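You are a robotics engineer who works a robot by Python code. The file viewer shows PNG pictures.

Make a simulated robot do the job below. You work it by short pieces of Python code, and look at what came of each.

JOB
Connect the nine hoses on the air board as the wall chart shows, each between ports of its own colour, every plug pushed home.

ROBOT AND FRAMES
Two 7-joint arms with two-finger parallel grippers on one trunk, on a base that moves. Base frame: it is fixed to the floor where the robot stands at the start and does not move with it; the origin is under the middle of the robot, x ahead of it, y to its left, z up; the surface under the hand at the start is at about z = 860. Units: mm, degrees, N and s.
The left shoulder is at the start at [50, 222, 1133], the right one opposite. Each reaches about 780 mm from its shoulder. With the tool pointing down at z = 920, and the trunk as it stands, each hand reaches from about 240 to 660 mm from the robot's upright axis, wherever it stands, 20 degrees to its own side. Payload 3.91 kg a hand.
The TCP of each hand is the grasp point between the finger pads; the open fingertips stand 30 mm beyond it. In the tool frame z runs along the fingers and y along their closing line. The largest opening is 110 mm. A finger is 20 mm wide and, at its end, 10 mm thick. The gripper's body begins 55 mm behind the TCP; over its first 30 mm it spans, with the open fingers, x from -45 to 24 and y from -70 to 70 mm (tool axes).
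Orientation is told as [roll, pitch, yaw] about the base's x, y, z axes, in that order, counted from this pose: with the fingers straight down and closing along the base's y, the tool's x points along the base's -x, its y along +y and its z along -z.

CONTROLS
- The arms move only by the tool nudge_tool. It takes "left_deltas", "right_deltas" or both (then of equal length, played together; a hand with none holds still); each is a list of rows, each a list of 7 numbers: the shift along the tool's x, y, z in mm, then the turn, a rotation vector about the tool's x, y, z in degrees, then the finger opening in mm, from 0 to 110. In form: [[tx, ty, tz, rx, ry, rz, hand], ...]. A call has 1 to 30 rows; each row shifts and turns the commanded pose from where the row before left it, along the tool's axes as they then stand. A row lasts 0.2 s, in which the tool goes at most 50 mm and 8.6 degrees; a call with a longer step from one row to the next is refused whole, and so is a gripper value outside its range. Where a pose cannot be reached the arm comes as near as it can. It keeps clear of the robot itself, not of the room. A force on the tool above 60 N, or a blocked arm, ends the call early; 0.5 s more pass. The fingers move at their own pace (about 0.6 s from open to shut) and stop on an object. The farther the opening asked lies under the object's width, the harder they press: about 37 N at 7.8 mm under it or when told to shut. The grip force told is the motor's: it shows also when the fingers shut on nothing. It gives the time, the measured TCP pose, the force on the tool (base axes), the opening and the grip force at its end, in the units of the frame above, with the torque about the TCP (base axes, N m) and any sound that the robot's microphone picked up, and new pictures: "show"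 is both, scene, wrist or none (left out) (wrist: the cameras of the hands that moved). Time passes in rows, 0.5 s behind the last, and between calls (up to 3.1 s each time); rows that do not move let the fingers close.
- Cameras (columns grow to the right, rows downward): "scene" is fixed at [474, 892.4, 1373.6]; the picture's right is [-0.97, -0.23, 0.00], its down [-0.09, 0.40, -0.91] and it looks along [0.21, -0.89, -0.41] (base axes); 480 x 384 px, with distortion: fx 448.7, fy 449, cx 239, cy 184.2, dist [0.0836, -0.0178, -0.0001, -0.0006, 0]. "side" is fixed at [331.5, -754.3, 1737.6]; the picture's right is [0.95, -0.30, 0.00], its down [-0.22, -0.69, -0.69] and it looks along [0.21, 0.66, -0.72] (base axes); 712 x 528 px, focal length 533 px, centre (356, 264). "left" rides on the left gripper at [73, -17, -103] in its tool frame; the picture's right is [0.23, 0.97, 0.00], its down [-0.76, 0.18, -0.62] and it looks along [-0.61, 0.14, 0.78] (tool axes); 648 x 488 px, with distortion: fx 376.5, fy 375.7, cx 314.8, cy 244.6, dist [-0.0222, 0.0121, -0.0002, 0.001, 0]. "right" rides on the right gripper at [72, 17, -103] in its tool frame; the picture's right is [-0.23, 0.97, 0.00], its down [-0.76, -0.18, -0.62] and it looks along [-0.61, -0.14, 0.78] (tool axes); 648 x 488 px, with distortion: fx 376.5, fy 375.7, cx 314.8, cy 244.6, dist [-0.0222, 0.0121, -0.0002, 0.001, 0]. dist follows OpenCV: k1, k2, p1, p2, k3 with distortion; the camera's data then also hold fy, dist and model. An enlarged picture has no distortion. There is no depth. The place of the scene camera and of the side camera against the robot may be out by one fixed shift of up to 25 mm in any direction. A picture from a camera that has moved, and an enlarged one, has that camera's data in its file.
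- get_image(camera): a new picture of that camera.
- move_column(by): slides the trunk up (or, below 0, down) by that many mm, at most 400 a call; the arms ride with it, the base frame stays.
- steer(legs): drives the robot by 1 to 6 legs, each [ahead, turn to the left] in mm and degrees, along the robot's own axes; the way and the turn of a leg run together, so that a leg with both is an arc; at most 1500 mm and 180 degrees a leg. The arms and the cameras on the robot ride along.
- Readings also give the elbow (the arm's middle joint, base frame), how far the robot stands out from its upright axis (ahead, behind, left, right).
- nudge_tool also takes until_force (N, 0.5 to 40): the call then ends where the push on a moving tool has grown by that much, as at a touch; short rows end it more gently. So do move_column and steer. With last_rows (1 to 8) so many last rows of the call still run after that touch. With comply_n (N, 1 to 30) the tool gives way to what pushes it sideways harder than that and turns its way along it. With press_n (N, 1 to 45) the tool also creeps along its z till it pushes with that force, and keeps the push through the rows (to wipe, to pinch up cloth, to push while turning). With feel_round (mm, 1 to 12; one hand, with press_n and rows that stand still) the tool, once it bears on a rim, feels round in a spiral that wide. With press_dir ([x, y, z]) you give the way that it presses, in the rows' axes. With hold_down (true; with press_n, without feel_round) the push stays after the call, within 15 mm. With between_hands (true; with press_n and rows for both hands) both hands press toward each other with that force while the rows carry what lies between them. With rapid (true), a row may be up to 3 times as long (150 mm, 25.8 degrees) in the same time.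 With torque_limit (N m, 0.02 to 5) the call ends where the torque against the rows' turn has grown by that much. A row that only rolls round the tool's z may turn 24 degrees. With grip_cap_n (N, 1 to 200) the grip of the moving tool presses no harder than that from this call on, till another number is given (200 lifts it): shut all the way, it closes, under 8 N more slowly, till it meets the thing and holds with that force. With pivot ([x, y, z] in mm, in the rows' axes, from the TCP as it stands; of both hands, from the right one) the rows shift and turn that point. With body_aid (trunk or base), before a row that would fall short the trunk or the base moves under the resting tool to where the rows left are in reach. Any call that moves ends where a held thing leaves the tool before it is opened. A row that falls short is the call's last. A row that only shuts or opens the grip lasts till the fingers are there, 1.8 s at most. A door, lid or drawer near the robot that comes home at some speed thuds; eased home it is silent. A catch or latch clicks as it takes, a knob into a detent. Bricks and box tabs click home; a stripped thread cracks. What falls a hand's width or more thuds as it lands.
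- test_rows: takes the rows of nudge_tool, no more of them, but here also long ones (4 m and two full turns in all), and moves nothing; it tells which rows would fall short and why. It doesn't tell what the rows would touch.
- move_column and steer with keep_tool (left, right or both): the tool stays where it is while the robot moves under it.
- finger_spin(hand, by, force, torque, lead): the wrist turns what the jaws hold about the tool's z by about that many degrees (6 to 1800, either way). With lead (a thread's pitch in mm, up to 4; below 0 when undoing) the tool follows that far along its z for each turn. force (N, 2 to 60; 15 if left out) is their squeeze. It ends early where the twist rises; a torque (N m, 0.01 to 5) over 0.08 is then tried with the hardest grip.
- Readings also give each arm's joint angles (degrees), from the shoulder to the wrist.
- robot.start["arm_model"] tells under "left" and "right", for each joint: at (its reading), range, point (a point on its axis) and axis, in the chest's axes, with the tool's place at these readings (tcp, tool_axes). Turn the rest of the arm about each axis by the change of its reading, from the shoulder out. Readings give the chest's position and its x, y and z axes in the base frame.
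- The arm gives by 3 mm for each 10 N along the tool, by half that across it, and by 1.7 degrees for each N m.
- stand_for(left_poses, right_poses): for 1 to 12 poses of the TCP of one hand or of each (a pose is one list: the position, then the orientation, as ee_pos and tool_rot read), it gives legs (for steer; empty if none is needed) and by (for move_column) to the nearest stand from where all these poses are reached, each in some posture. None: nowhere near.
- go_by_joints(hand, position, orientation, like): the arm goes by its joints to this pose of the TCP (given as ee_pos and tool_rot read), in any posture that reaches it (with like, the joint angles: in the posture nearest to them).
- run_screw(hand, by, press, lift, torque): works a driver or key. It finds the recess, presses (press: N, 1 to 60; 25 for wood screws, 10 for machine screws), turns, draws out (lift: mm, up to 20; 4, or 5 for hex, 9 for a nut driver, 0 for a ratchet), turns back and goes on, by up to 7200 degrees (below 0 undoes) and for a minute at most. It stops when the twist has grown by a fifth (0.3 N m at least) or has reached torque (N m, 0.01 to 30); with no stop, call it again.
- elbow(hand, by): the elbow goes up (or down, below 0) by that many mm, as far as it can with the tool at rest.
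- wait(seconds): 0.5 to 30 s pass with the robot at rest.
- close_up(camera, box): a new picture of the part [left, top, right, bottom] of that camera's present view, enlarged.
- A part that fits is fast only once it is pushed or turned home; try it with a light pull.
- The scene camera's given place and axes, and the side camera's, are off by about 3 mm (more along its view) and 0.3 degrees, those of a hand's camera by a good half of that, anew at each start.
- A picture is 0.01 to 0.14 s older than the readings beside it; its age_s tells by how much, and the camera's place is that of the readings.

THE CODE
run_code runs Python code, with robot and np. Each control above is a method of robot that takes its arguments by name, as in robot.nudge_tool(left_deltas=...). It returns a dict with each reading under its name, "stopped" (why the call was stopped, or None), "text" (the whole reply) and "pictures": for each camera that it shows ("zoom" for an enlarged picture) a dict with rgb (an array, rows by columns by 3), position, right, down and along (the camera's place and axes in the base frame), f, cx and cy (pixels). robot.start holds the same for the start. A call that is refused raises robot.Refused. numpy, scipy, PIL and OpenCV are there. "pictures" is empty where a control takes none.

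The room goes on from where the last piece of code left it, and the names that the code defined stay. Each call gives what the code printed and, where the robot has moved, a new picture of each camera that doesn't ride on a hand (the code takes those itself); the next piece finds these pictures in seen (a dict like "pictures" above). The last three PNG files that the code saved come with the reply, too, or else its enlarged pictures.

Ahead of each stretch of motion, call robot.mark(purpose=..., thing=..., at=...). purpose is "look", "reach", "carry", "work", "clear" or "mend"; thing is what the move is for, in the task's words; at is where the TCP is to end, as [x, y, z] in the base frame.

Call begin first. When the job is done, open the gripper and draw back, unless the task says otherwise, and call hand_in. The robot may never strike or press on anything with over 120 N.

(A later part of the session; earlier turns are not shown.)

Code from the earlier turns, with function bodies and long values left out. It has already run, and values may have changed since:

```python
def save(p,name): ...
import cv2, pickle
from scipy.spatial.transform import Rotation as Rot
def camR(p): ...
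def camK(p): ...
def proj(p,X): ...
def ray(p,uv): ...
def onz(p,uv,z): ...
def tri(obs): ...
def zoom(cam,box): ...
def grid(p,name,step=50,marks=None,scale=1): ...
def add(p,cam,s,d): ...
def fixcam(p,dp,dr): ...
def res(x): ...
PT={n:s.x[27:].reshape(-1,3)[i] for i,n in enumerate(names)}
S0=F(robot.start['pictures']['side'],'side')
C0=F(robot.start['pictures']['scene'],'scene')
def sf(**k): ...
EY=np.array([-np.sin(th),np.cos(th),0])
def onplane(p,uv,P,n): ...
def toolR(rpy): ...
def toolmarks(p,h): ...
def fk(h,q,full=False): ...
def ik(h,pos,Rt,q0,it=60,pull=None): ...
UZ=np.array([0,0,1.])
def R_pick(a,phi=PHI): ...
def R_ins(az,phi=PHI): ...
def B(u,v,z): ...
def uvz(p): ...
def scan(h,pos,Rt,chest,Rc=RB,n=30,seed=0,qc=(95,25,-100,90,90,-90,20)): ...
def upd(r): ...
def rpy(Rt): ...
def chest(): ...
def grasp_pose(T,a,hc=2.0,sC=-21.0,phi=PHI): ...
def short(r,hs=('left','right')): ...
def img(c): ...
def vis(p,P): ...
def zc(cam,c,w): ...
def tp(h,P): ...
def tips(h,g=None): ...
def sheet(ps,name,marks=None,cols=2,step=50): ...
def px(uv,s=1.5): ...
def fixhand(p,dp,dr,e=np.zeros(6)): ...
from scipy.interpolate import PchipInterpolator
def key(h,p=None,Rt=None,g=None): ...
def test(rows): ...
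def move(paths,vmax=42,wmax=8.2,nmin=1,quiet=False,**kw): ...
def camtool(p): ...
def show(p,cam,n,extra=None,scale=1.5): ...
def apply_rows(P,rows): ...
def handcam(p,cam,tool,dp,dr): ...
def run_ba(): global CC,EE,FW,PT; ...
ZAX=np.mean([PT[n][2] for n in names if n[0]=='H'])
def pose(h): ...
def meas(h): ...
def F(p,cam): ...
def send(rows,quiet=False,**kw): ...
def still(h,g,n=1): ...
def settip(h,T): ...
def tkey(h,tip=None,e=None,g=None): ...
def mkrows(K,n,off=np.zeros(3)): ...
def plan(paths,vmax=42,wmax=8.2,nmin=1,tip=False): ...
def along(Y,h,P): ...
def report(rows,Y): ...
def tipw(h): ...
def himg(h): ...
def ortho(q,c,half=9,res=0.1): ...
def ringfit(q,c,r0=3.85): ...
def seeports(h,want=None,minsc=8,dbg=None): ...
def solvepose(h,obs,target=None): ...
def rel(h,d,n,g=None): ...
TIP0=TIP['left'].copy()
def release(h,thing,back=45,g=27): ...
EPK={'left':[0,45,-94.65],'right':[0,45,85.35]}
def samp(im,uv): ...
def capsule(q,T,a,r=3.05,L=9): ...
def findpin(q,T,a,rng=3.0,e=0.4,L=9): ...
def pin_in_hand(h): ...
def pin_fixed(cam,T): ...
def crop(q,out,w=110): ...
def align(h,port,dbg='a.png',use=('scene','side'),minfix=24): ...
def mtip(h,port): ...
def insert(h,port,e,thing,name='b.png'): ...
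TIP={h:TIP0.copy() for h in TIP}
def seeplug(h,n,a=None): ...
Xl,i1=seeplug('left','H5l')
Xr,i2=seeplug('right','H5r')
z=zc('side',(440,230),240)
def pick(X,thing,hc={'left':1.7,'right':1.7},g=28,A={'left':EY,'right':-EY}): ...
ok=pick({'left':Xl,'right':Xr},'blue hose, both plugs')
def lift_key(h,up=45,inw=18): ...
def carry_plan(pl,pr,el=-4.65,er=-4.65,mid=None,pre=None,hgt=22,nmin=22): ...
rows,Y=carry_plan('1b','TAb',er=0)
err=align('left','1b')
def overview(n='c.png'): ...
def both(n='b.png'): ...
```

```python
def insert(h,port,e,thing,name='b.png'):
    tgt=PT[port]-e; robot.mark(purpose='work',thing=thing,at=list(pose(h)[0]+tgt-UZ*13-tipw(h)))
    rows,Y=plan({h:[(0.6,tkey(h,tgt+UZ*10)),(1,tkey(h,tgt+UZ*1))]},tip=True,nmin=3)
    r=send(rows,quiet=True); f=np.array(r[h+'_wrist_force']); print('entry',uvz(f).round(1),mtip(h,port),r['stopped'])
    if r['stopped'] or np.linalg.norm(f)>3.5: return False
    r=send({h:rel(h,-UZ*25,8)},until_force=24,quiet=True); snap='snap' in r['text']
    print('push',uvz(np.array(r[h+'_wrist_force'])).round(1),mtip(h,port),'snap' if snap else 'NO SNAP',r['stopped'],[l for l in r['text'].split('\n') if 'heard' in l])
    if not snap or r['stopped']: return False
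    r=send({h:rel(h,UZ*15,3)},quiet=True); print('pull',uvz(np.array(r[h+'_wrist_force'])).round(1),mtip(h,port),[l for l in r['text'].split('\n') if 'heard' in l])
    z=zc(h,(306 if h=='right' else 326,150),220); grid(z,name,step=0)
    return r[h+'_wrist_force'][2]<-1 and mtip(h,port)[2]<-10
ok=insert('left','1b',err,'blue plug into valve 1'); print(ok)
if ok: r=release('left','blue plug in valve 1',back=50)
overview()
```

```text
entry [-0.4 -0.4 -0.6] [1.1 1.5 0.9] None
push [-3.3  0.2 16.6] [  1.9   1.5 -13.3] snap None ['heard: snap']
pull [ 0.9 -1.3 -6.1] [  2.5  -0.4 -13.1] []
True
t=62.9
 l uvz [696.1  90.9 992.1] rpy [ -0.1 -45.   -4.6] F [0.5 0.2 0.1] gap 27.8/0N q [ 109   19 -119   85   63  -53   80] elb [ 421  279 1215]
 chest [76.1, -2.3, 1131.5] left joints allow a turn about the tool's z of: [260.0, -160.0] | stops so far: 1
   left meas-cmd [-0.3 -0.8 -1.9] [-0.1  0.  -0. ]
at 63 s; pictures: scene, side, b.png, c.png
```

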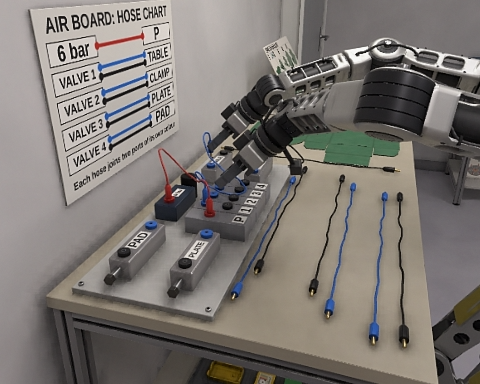

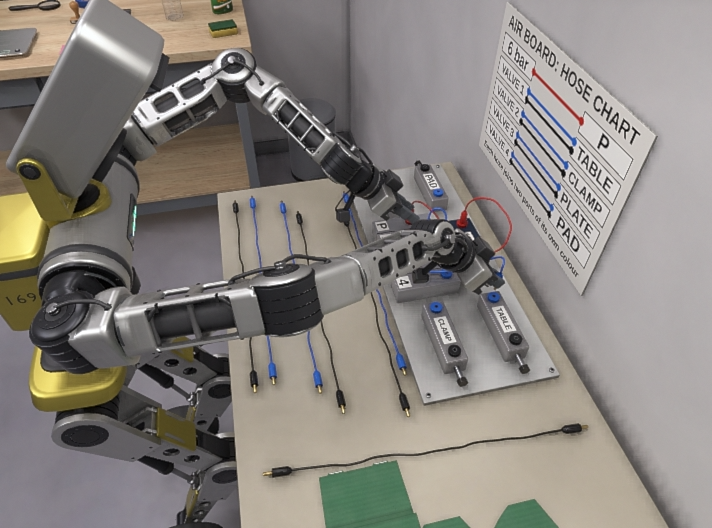

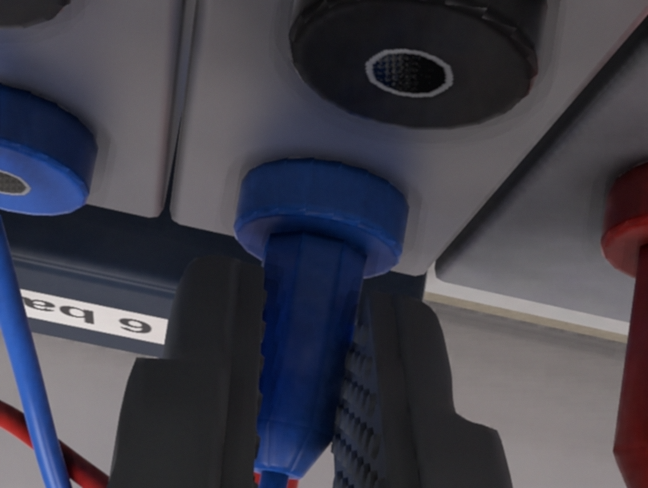

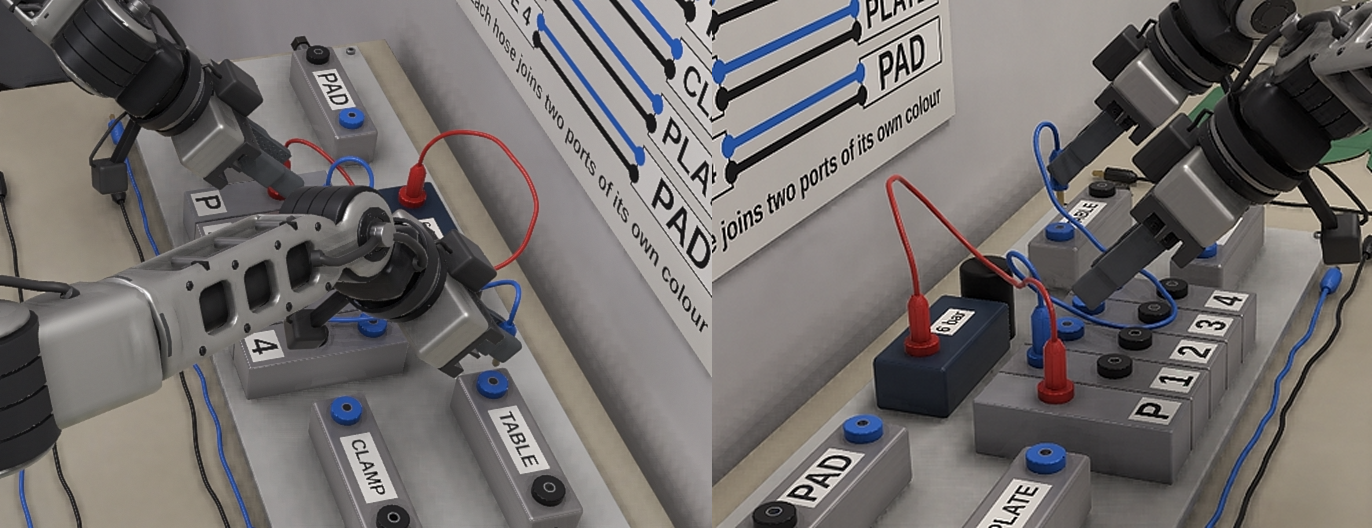

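```python
def topre(h,n,t0=0,up=45,g=28,y0=None):
    sg=1 if h=='left' else -1; TIP[h]=TIP0.copy(); a=uvz(tipw(h)); b=uvz(PT[n]); e=rpy(pose(h)[1]); y1=EPK[h][2]
    T=lambda t:t0+(1-t0)*t
    return [(T(0.28),tkey(h,B(min(a[0]-60,665),a[1]+0.12*(b[1]-a[1]),985),[0,-26,e[2]+0.22*(y1-e[2])],g)),
            (T(0.64),tkey(h,B(b[0]+0.25*(min(a[0]-60,665)-b[0]),a[1]+0.75*(b[1]-a[1]),975),[0,10,e[2]+0.63*(y1-e[2])],g)),
            (T(1),tkey(h,PT[n]+UZ*up,EPK[h],g))]
rows,Y=plan({'left':topre('left','H3l'),
             'right':[(0.25,tkey('right',B(812,-185,1030),[0,-40,-1])),(0.55,tkey('right',B(812,-308,972),[0,-36,-4])),(0.8,tkey('right',B(820,-200,962),[0,-38,-1])),(1,tkey('right',PT['TAb']+UZ*22,[0,-45,0]))]},tip=True,wmax=8.5)
print(test(rows)['text'],len(rows['left']))
robot.mark(purpose='mend',thing='blue hose, slack off the valve ports',at=list(Y['right'][-1][:3]))
r=send(rows)
err=align('right','TAb'); both(); overview()
```

```text
every row is in reach 23
t=67.9
 l uvz [451.2 282.9 935.3] rpy [  0.   45.1 -95. ] F [-0.8  0.   0.2] gap 27.8/0N q [ 112   33 -130  116   85 -102  -14] elb [ 396  346 1220]
 r uvz [ 799.4 -123.8  990. ] rpy [  0.1 -45.    0.2] F [ 0.5 -0.1 -0.2] gap 12.3/37N q [ 103   14 -123   52   88  -38   45] elb [ 394 -301 1188]
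 chest [75.9, -2.3, 1133.0] left joints allow a turn about the tool's z of: [150.0, -180.0] | right joints allow a turn about the tool's z of: [120.0, -210.0] | stops so far: 1
   left meas-cmd [0.2 0.8 1.3] [ 0.1 -0.  -0.3]
   right meas-cmd [-0.6 -0.3  1.3] [0.1 0.  0.3]
tip in tool [18.14  0.3  49.87] score 57; [('TAb', (-0.1, -0.1), 50), ('TAk', (-0.0, 0.8), 66)]
  scene [-1.1 -1.   1.3] score 53 used;  side [-1.4  0.8 -0.1] score 27 used;
  tip error [-3.09  0.04  0.98] depth -1.57 rot [ 0.03 -0.01  0.03] max res 1.9
at 68 s; pictures: scene, side, a.png, b.png, c.png
```

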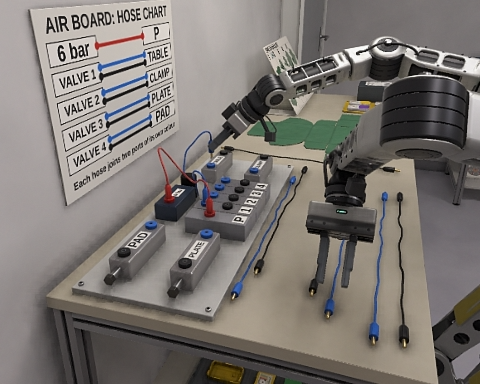

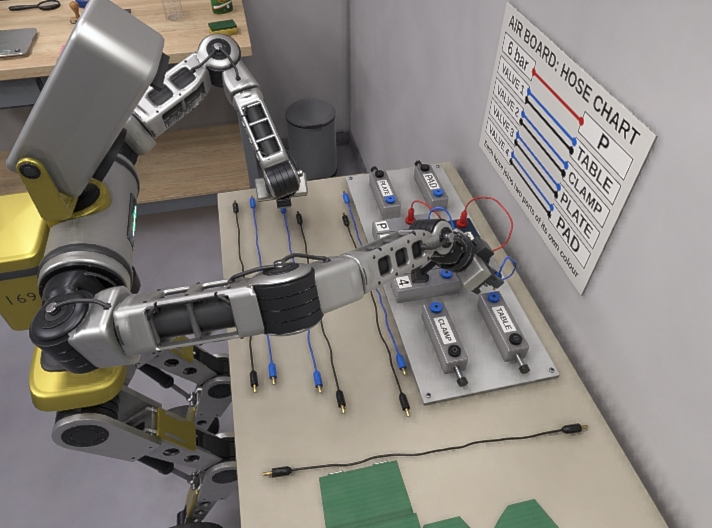

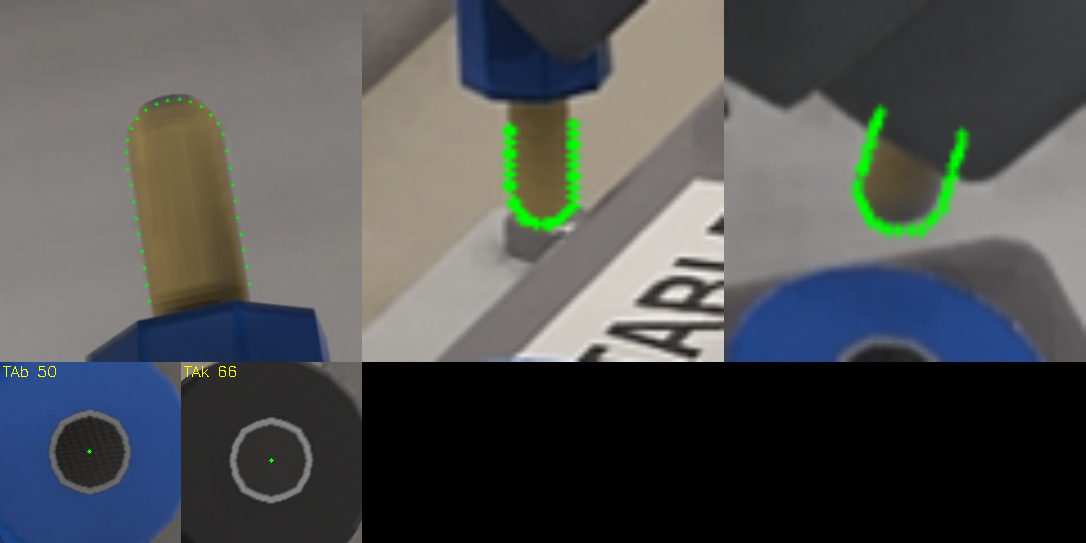

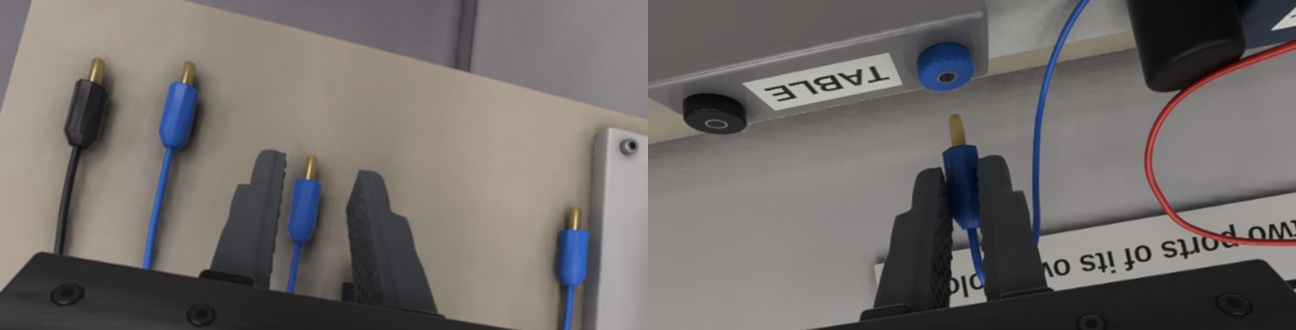

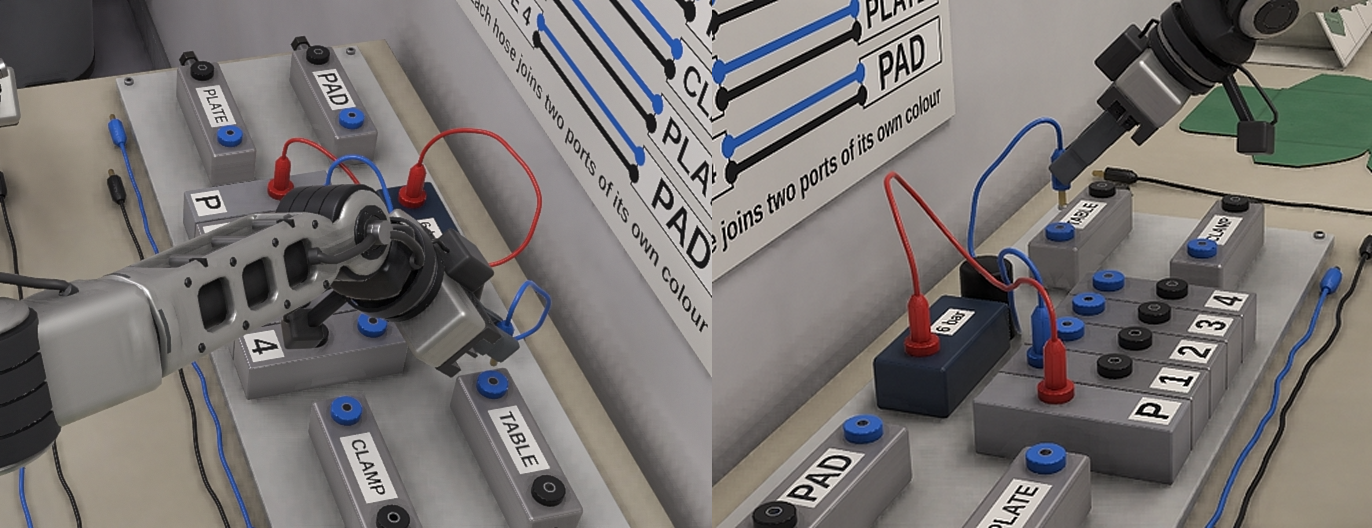

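```python
ok=insert('right','TAb',err,'blue plug into TABLE'); print(ok)
if ok:
    r=release('right','blue plug in TABLE',back=50)
    rows,Y=plan({'right':topre('right','H3r')},tip=True,wmax=8.5); print(test(rows)['text'],len(rows['right']))
    robot.mark(purpose='reach',thing='blue hose, right plug',at=list(Y['right'][-1][:3]))
    r=send(rows)
    Xl,i1=seeplug('left','H3l'); Xr,i2=seeplug('right','H3r'); save(np.hstack([i1,i2]),'a.png')
overview()
```

```text
entry [-0.3  0.2 -0.8] [ 3.5 -0.1 -0.1] None
push [-6.4 -1.1 14.8] [  2.9   0.4 -13.3] snap None ['heard: snap']
pull [ 1.1  0.4 -6.6] [  2.6  -1.  -13.8] []
True
t=74.0
 r uvz [ 768.6 -127.2  995. ] rpy [  0.  -45.1  -0.1] F [-0.3 -0.4  0.5] gap 26.5/0N q [ 107   19 -124   66   79  -40   57] elb [ 381 -328 1207]
 chest [75.2, -2.6, 1134.0] right joints allow a turn about the tool's z of: [120.0, -230.0] | stops so far: 1
   right meas-cmd [ 0.8 -0.5  1.2] [-0.  -0.1 -0.1]
every row is in reach 23
t=79.1
 r uvz [ 451.8 -181.3  932.6] rpy [ 0.1 45.  85.6] F [ 0.   1.  -0.5] gap 27.5/0N q [ 114   14 -130  109   99  -97   -7] elb [ 376 -308 1242]
 chest [75.8, -1.7, 1130.8] right joints allow a turn about the tool's z of: [180.0, -160.0] | stops so far: 1
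   right meas-cmd [-0.2 -0.6 -1.3] [0.  0.1 0.2]
H3l offset [ 0.2 -0.2 -0.1] score 39
H3r offset [ 0.4 -0.2  0. ] score 48
at 79 s; pictures: scene, side, b.png, a.png, c.png
```

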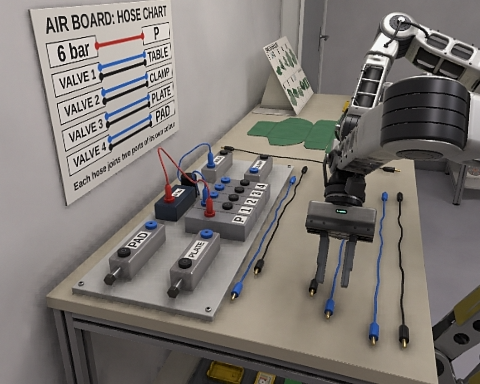

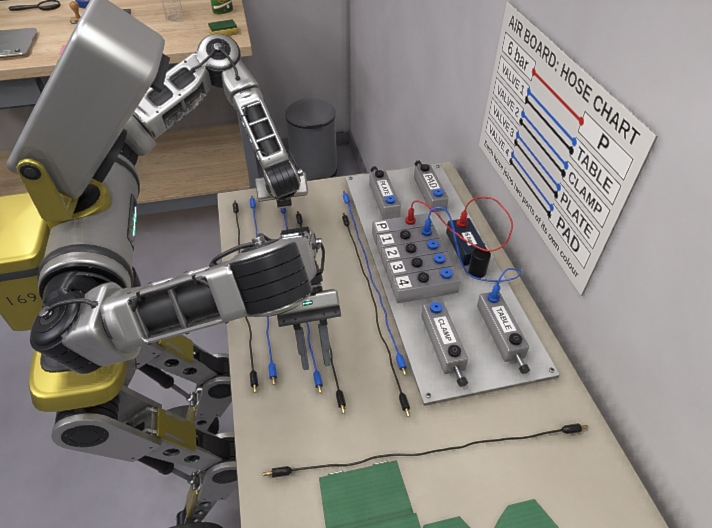

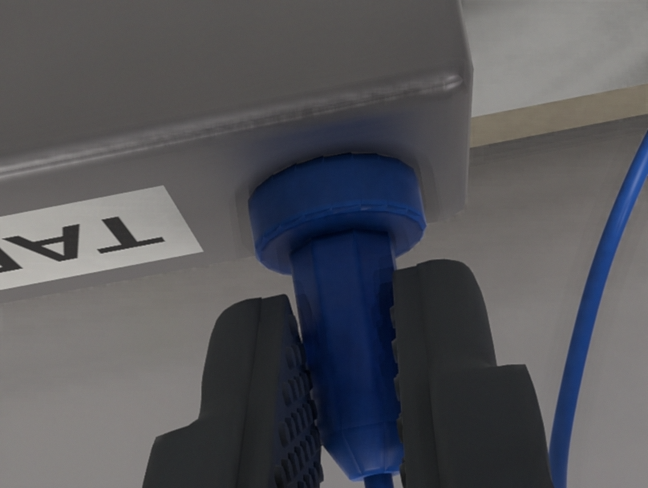

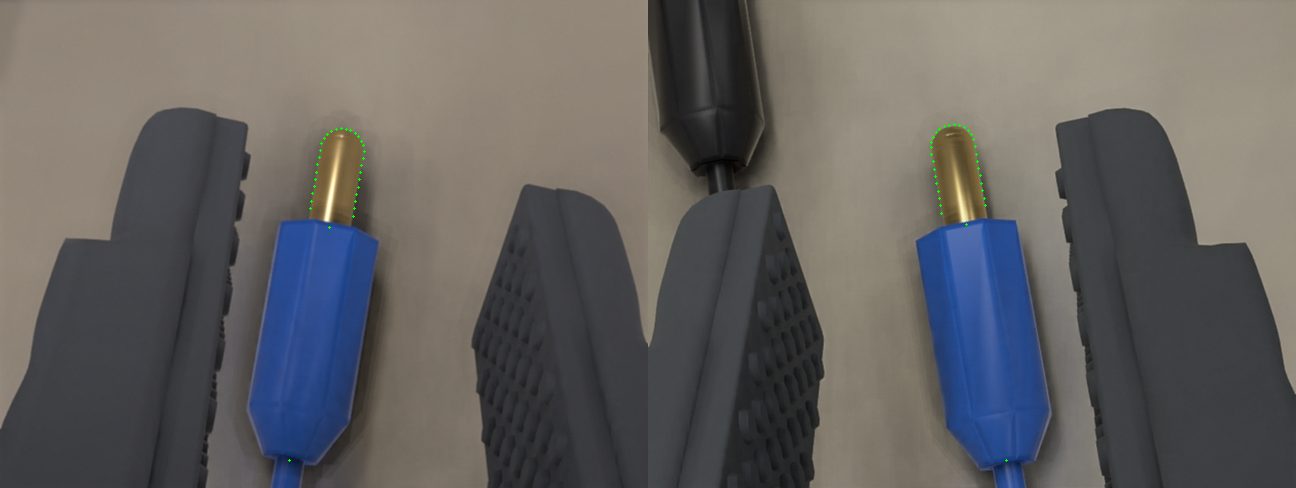

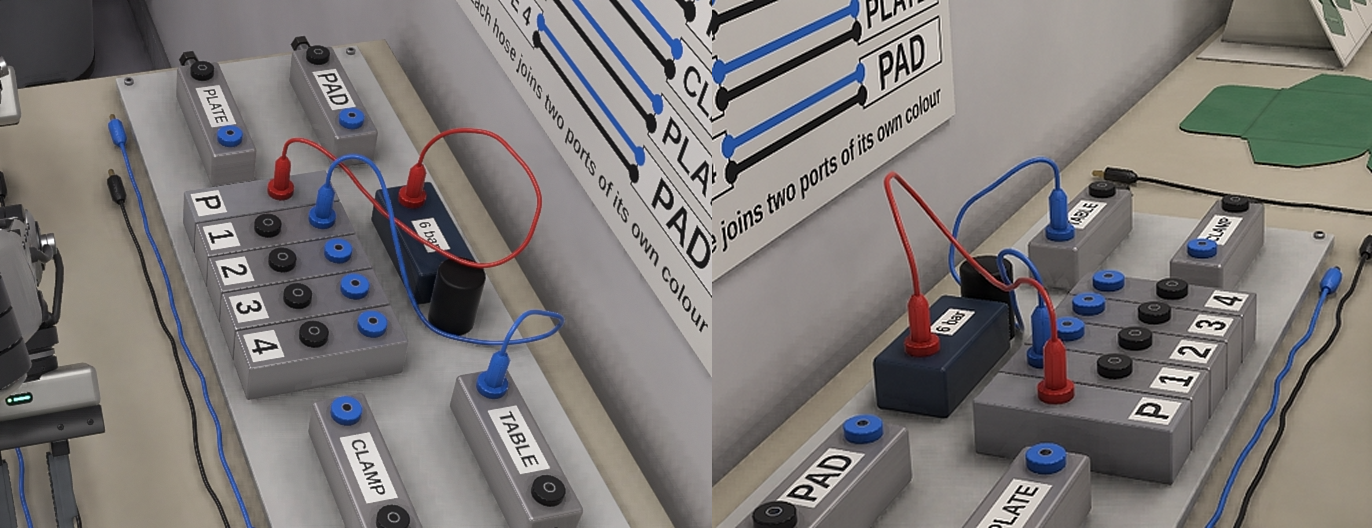

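```python
DB={'left':-0.9,'right':-1.2}
ok=pick({'left':Xl,'right':Xr},'blue hose, both plugs'); print(ok)
def carry2(K,nmin=22):
    KK={h:[(0.16,lift_key(h))]+[(t,tkey(h,p if isinstance(p,np.ndarray) else B(*p),[0,pi,ya])) for t,p,pi,ya in K[h]] for h in K}
    return plan(KK,tip=True,wmax=8.5,nmin=nmin)
rows,Y=carry2({'left':[(0.45,(555,335,1010),-5,-48),(0.72,(790,360,1012),-30,-10),(0.88,(826,275,975),-37,-5),(1,PT['PAb']+UZ*22,-45,-4.65)],
               'right':[(0.45,(545,-100,1010),-5,42),(0.72,(752,-48,1012),-30,3),(0.88,(755,-40,972),-37,-3),(1,PT['4b']+UZ*22,-45,-4.65)]})
report(rows,Y)
```

```text
down [array([-0.3,  0.1, -0.2]), array([ 0.1,  0.1, -0.1])] None
shut [(12.6, 36.6, array([ 0.2, -0.9, -0.2])), (12.6, 37.0, array([ 0. , -0.6, -1.2]))]
left tip [16.9   0.   48.64] seen [16.27 -0.2  48.01] 38
right tip [16.9   0.   48.64] seen [17.37 -0.   49.1 ] 46
True
rows 32 left hand would fall short: row 22 (row 22: joint 4 at its end (1 is at the shoulder); short by 6.0 mm and 1.0 degrees; another posture of the arm reaches the last pose; with body_aid the robot looks for a place from which the rows are in reach)
root dist [466. 463. 459. 454. 448. 442. 437. 433. 428. 422. 414. 407. 401. 397. 395. 395. 397. 400. 403. 405. 406. 407. 406. 394. 373. 351. 331. 316. 304. 293. 283.
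 274. 267.]
wrist dist [194. 197. 200. 204. 210. 218. 229. 244. 263. 286. 313. 343. 373. 401. 426. 445. 460. 468. 468. 461. 450. 439. 430. 412. 386. 359. 336. 320. 306. 294. 284.
 275. 267.]
left tip z [ 867.  871.  876.  882.  888.  896.  904.  914.  925.  939.  955.  971.  987.  999. 1008. 1010. 1011. 1011. 1011. 1012. 1012. 1012. 1012. 1007.  998.  988.
  979.  972.  965.  958.  952.  947.  942.]
right tip z [ 867.  871.  876.  882.  888.  896.  904.  914.  925.  939.  955.  971.  987.  999. 1008. 1010. 1011. 1011. 1011. 1012. 1012. 1012. 1012. 1006.  996.  986.
  976.  969.  962.  956.  951.  946.  942.]
at 81 s; pictures: scene, side, c.png
```

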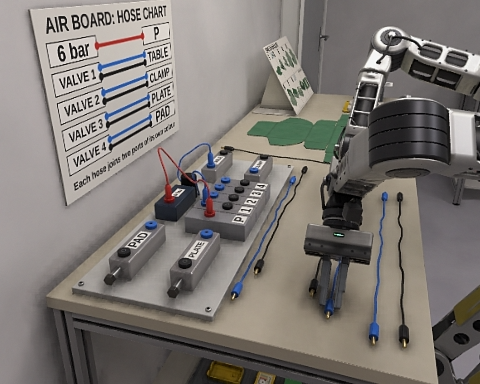

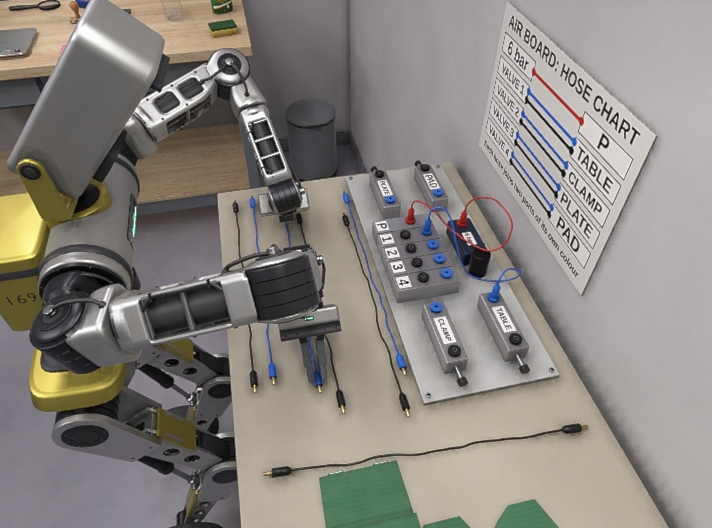

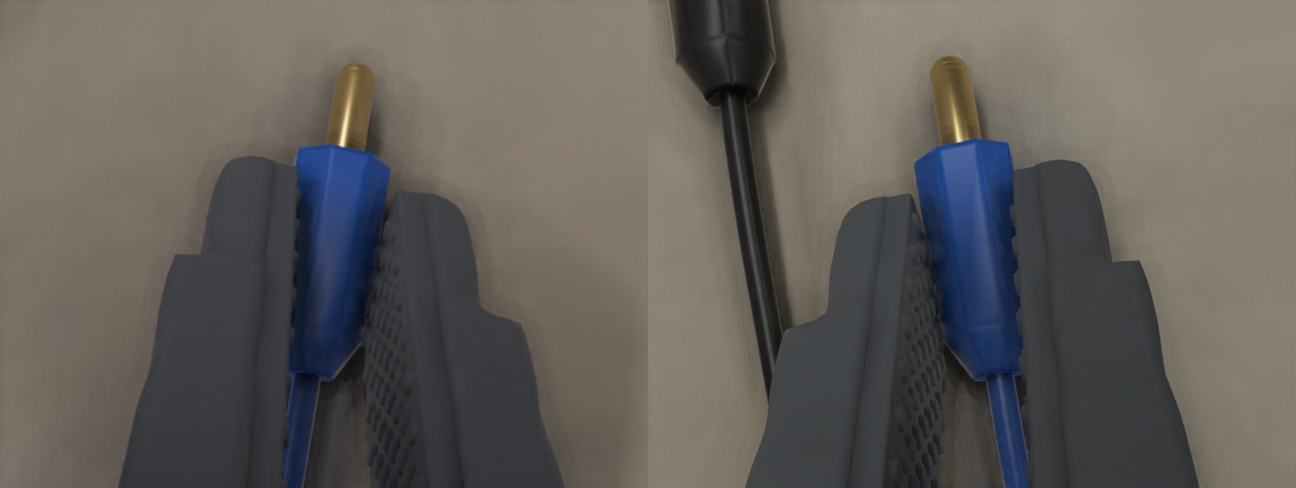

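```python
rows,Y=carry2({'left':[(0.46,(555,325,1005),-5,-48),(0.74,(772,335,1005),-35,-9),(0.88,(810,268,975),-40,-5),(1,PT['PAb']+UZ*22,-45,-4.65)],
               'right':[(0.46,(545,-112,1005),-5,42),(0.74,(758,-70,1008),-32,3),(0.88,(760,-44,974),-38,-3),(1,PT['4b']+UZ*22,-45,-4.65)]})
report(rows,Y)
if test(rows)['text'].startswith('every') and len(rows['left'])<=30:
    robot.mark(purpose='carry',thing='blue hose to valve 4 and PAD',at=list(Y['right'][-1][:3]))
    r=send(rows)
    err=align('right','4b'); both(); overview()
```

```text
rows 32 every row is in reach
root dist [466. 463. 459. 454. 448. 442. 437. 433. 428. 422. 415. 409. 403. 398. 396. 397. 400. 403. 407. 409. 409. 408. 404. 394. 372. 346. 324. 309. 297. 287. 279.
 272. 267.]
wrist dist [194. 197. 200. 204. 210. 218. 229. 244. 263. 285. 310. 338. 367. 395. 421. 443. 461. 474. 478. 473. 462. 447. 432. 415. 386. 355. 329. 312. 299. 288. 279.
 272. 267.]
left tip z [ 867.  871.  876.  882.  889.  896.  904.  914.  925.  938.  952.  967.  982.  994. 1002. 1005. 1005. 1005. 1005. 1005. 1005. 1005. 1005. 1003.  996.  988.
  979.  972.  965.  958.  952.  947.  942.]
right tip z [ 867.  871.  876.  882.  889.  896.  904.  914.  924.  937.  952.  967.  981.  993. 1001. 1005. 1006. 1006. 1007. 1007. 1008. 1008. 1008. 1006.  998.  988.
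  978.  971.  964.  957.  952.  947.  942.]
at 81 s; pictures: scene, side
```

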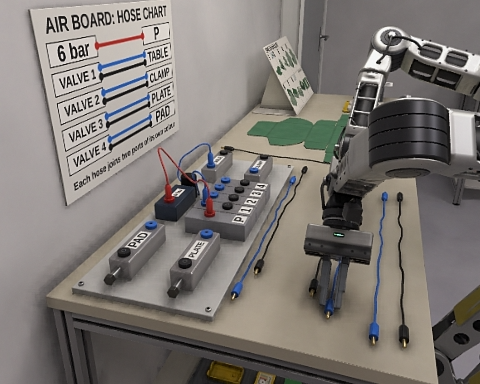

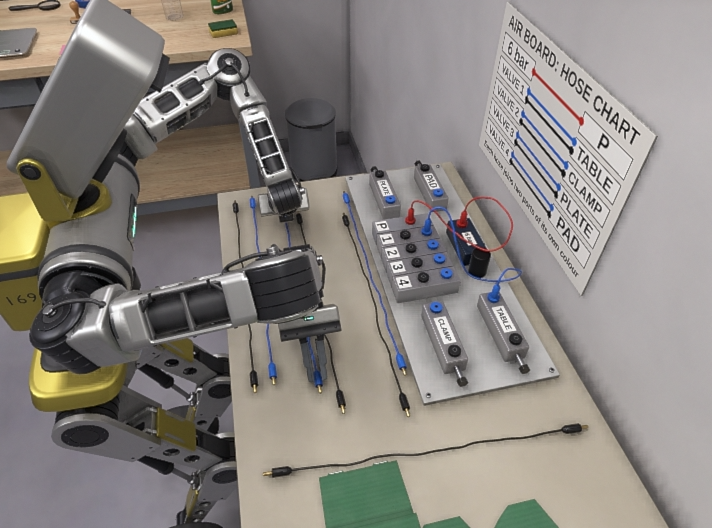

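```python
def plan(paths,vmax=36,wmax=8.2,nmin=1,tip=False):
    fs={}
    for h,K in paths.items():
        K=[(0,tkey(h) if tip else key(h))]+list(K); V=np.array([k[1] for k in K]); V[:,3:6]=np.degrees(np.unwrap(np.radians(V[:,3:6]),axis=0))
        fs[h]=PchipInterpolator([k[0] for k in K],V,axis=0)
    R0_=np.diag([-1.,1,-1])
    def ev(h,s):
        Y=fs[h](s); Rm=Rot.from_euler('xyz',Y[:,3:6],degrees=True).as_matrix()@R0_
        if tip: Y[:,:3]-=Rm@TIP[h]
        return Y,Rm
    sd=np.linspace(0,1,301); cost=np.zeros(300)
    for h in fs:
        Y,Rm=ev(h,sd); d=np.linalg.norm(np.diff(Y[:,:3],axis=0),axis=1); w=np.degrees(Rot.from_matrix(Rm[:-1].transpose(0,2,1)@Rm[1:]).magnitude())
        cost=np.maximum(cost,((d/vmax)**4+(w/min(wmax,8.2))**4)**.25)
    cum=np.r_[0,np.cumsum(cost+1e-6)]
    for n in range(max(nmin,2),120):
        v=np.ones(n)
        for i,f in enumerate((0.35,0.7)): v[i]=min(v[i],f)
        for i,f in enumerate((0.25,0.5,0.8)):
            if i<n: v[-1-i]=min(v[-1-i],f)
        if v.sum()>=cum[-1]: break
    s=np.interp(np.r_[0,np.cumsum(v)]/v.sum()*cum[-1],cum,sd); rows={};YY={}
    for h in fs:
        Y,Rm=ev(h,s); YY[h]=Y
        rows[h]=[[float(x) for x in np.r_[Rm[i].T@(Y[i+1,:3]-Y[i,:3]),np.degrees(Rot.from_matrix(Rm[i].T@Rm[i+1]).as_rotvec()),np.clip(Y[i+1,6],0,110)]] for i in range(n)]
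    return rows,YY
rows,Y=carry2({'left':[(0.46,(555,325,1005),-5,-48),(0.74,(772,335,1005),-35,-9),(0.88,(810,268,975),-40,-5),(1,PT['PAb']+UZ*22,-45,-4.65)],
               'right':[(0.46,(545,-112,1005),-5,42),(0.74,(758,-70,1008),-32,3),(0.88,(760,-44,974),-38,-3),(1,PT['4b']+UZ*22,-45,-4.65)]})
report(rows,Y)
if test(rows)['text'].startswith('every') and len(rows['left'])<=30:
    robot.mark(purpose='carry',thing='blue hose to valve 4 and PAD',at=list(Y['right'][-1][:3]))
    r=send(rows)
    err=align('right','4b'); both(); overview()
```

```text
rows 23 every row is in reach
root dist [466. 460. 447. 434. 426. 418. 411. 404. 399. 397. 396. 399. 402. 405. 408. 409. 409. 406. 382. 343. 309. 286. 273. 267.]
wrist dist [194. 199. 211. 237. 269. 299. 329. 359. 387. 413. 437. 458. 471. 477. 477. 471. 459. 439. 398. 352. 312. 286. 273. 267.]
left tip z [ 867.  875.  890.  910.  929.  946.  963.  978.  990. 1000. 1005. 1005. 1005. 1005. 1005. 1005. 1005. 1005.  999.  986.  972.  957.  947.  942.]
right tip z [ 867.  875.  890.  910.  928.  946.  962.  977.  989.  999. 1005. 1006. 1006. 1007. 1007. 1007. 1008. 1008. 1001.  987.  970.  956.  947.  942.]
t=86.3
 l uvz [802.8 218.9 989.8] rpy [  0.1 -44.8  -4.6] F [-0.3  0.3 -0.8] gap 12.7/37N q [ 101   21 -118   51   86  -40   40] elb [ 426  289 1178]
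 r uvz [729.5 -40.4 988.7] rpy [ -0.1 -44.7  -4.4] F [-0.   0.3 -0.1] gap 12.6/37N q [ 109    8 -124   71   73  -48   78] elb [ 390 -273 1218]
 chest [74.3, -2.4, 1133.5] left joints allow a turn about the tool's z of: [210.0, -130.0] | right joints allow a turn about the tool's z of: [100.0, -250.0] | stops so far: 1
   left meas-cmd [3.1 0.9 1.1] [0.1 0.2 0.1]
   right meas-cmd [-0.4 -0.5 -0. ] [-0.   0.3  0.2]
tip in tool [17.22 -0.1  48.95] score 47; [('2b', (1.6, 1.0), 81), ('3b', (1.4, 0.9), 63), ('4b', (1.2, 0.7), 52), ('CLb', (0.6, 1.1), 73)]
  scene [ 1.  -0.7  2.4] score 25 used;  side [0.5 0.2 0.4] score 13 not used;
  tip error [-1.5  -0.71 -0.13] depth -0.62 rot [-0.12  0.08  0.07] max res 3.6
at 86 s; pictures: scene, side, a.png, b.png, c.png
```

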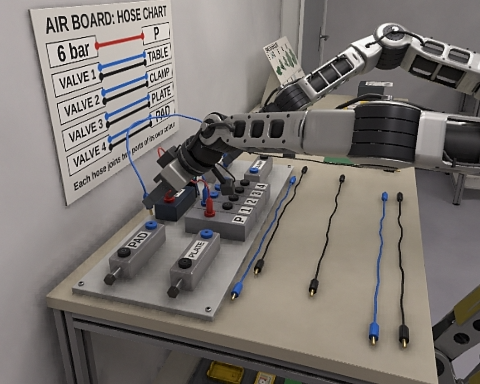

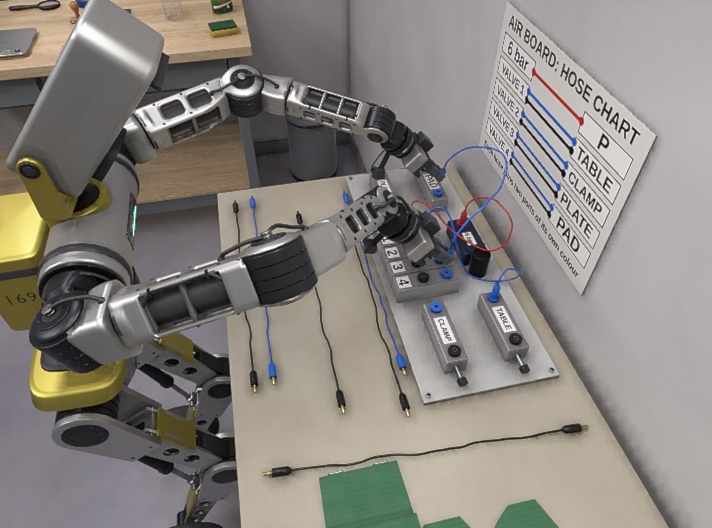

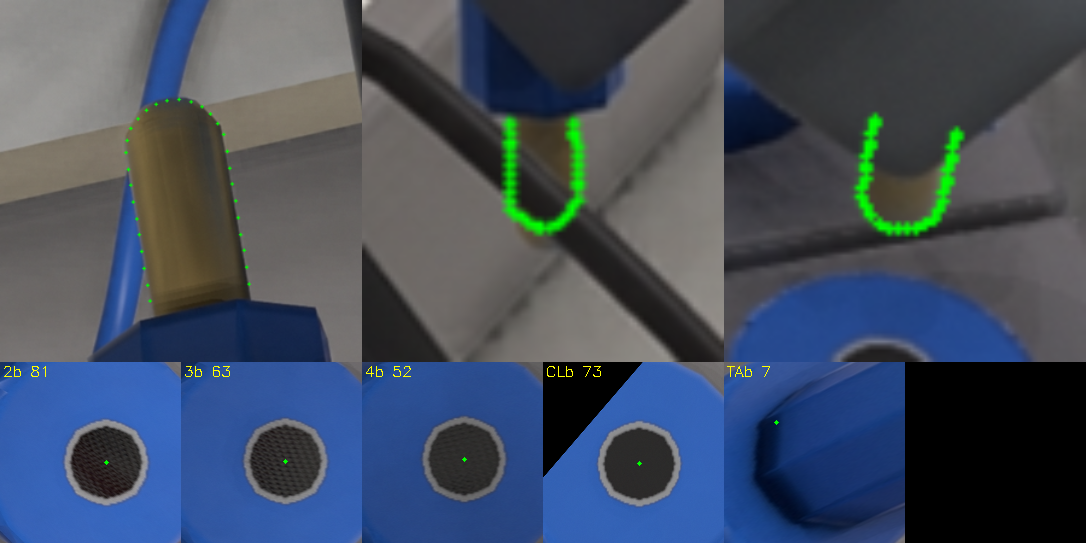

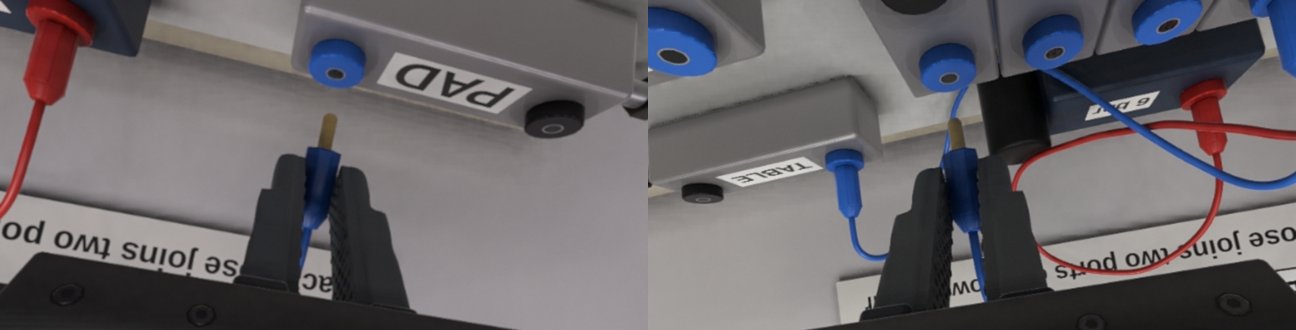

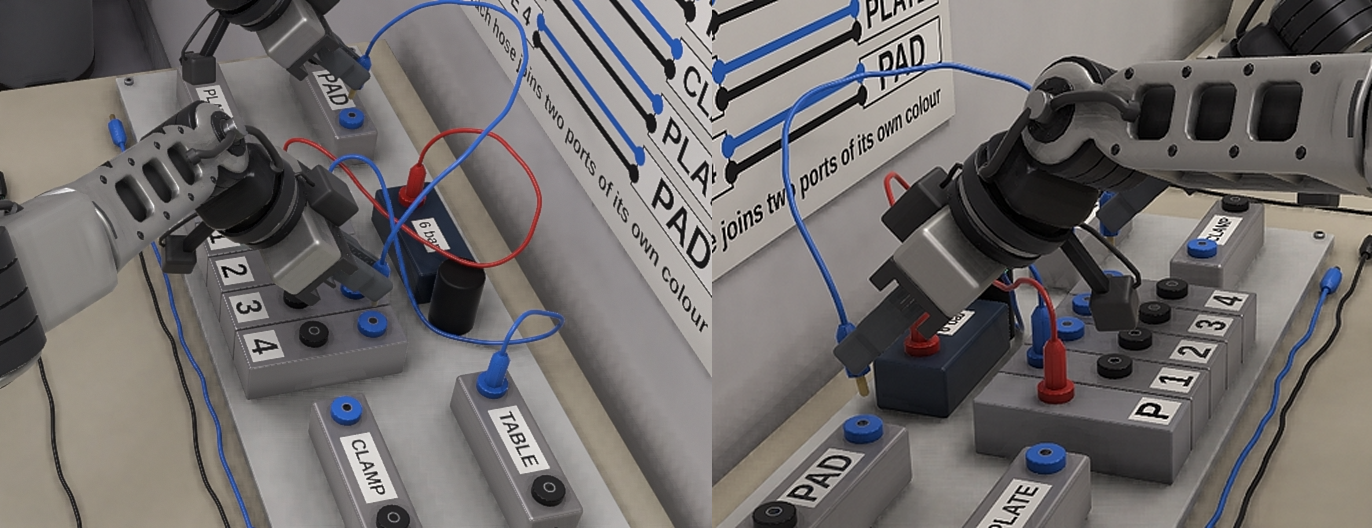

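```python
ok=insert('right','4b',err,'blue plug into valve 4'); print(ok)
if ok:
    r=release('right','blue plug in valve 4',back=50)
    err=align('left','PAb')
```

```text
entry [ 0.  -0.3  0.9] [1.6 1.1 0.3] None
push [-5.1 -4.  16.2] [  2.1   0.2 -12.4] snap None ['heard: snap']
pull [ 2.  -1.6 -6.1] [  1.9   0.4 -11.9] []
True
t=92.6
 r uvz [695.8 -39.5 995.7] rpy [ -0.2 -44.9  -4.4] F [-0.3 -0.2  0. ] gap 26.8/0N q [ 111   12 -121   81   67  -53   84] elb [ 383 -294 1228]
 chest [76.0, -1.9, 1134.5] right joints allow a turn about the tool's z of: [150.0, -260.0] | stops so far: 1
   right meas-cmd [-0.2 -0.5  2.1] [-0.1  0.1  0.1]
tip in tool [18.65  0.71 50.38] score 59; [('PAb', (-2.5, -0.5), 55), ('PAk', (-2.9, -2.1), 52)]
  scene [-2.1 -1.8  1.1] score 51 not used;  side [-1.8  1.4  0.8] score 32 used;
  tip error [-2.15  0.18  1.53] depth -2.18 rot [ 0.01 -0.03 -0.16] max res 2.6
at 93 s; pictures: scene, side, b.png, a.png
```

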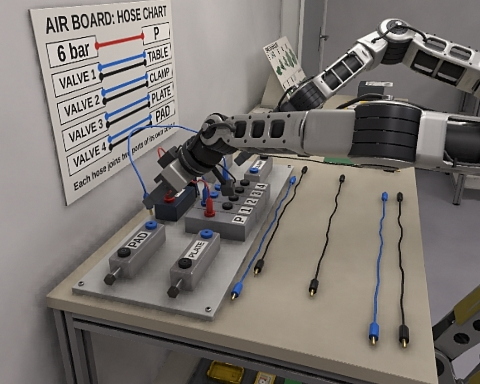

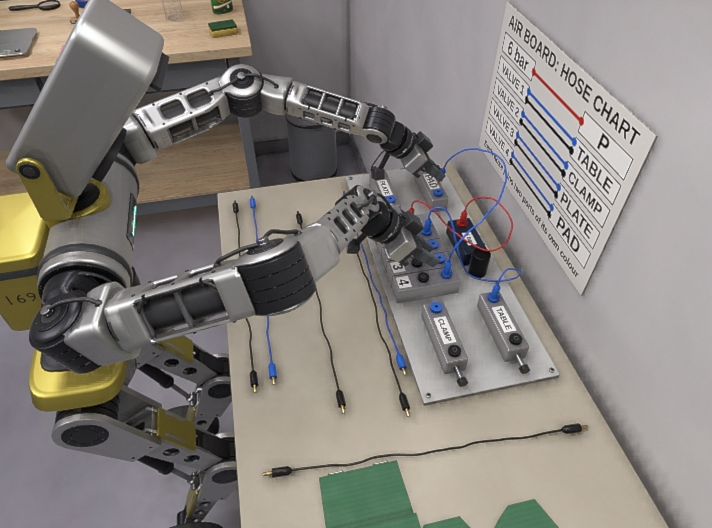

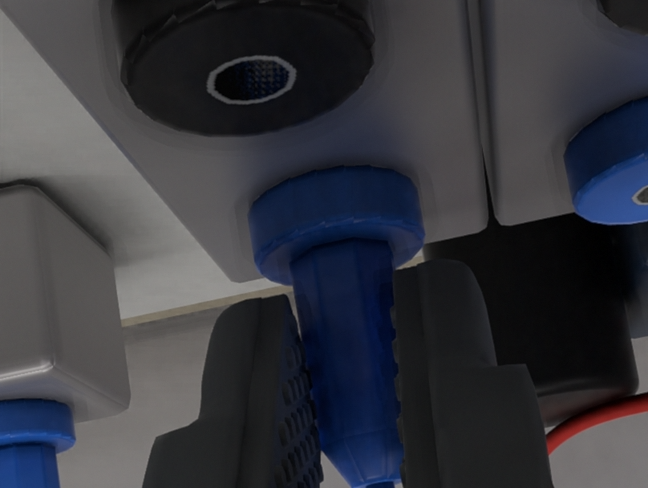

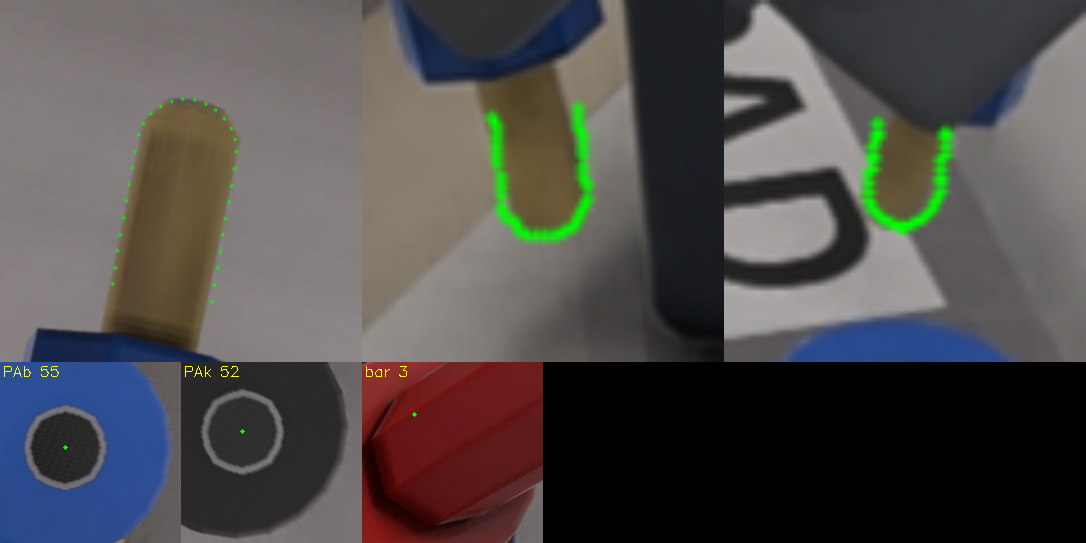

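```python
T=tipw('left')+err
zs=zc('scene',proj(C0,T+UZ*20)[0],80); zd=zc('side',proj(S0,T+UZ*20)[0],712/6)
ex=np.array([T,T+UZ*11.2,T+UZ*44.5])
show(zs,'scene','a.png',extra=ex,scale=2); show(zd,'side','b.png',extra=ex,scale=1.5)
z=zc('left',(315,185),230); grid(z,'c.png',step=0)
```

```text
at 93 s; pictures: a.png, b.png, c.png
```

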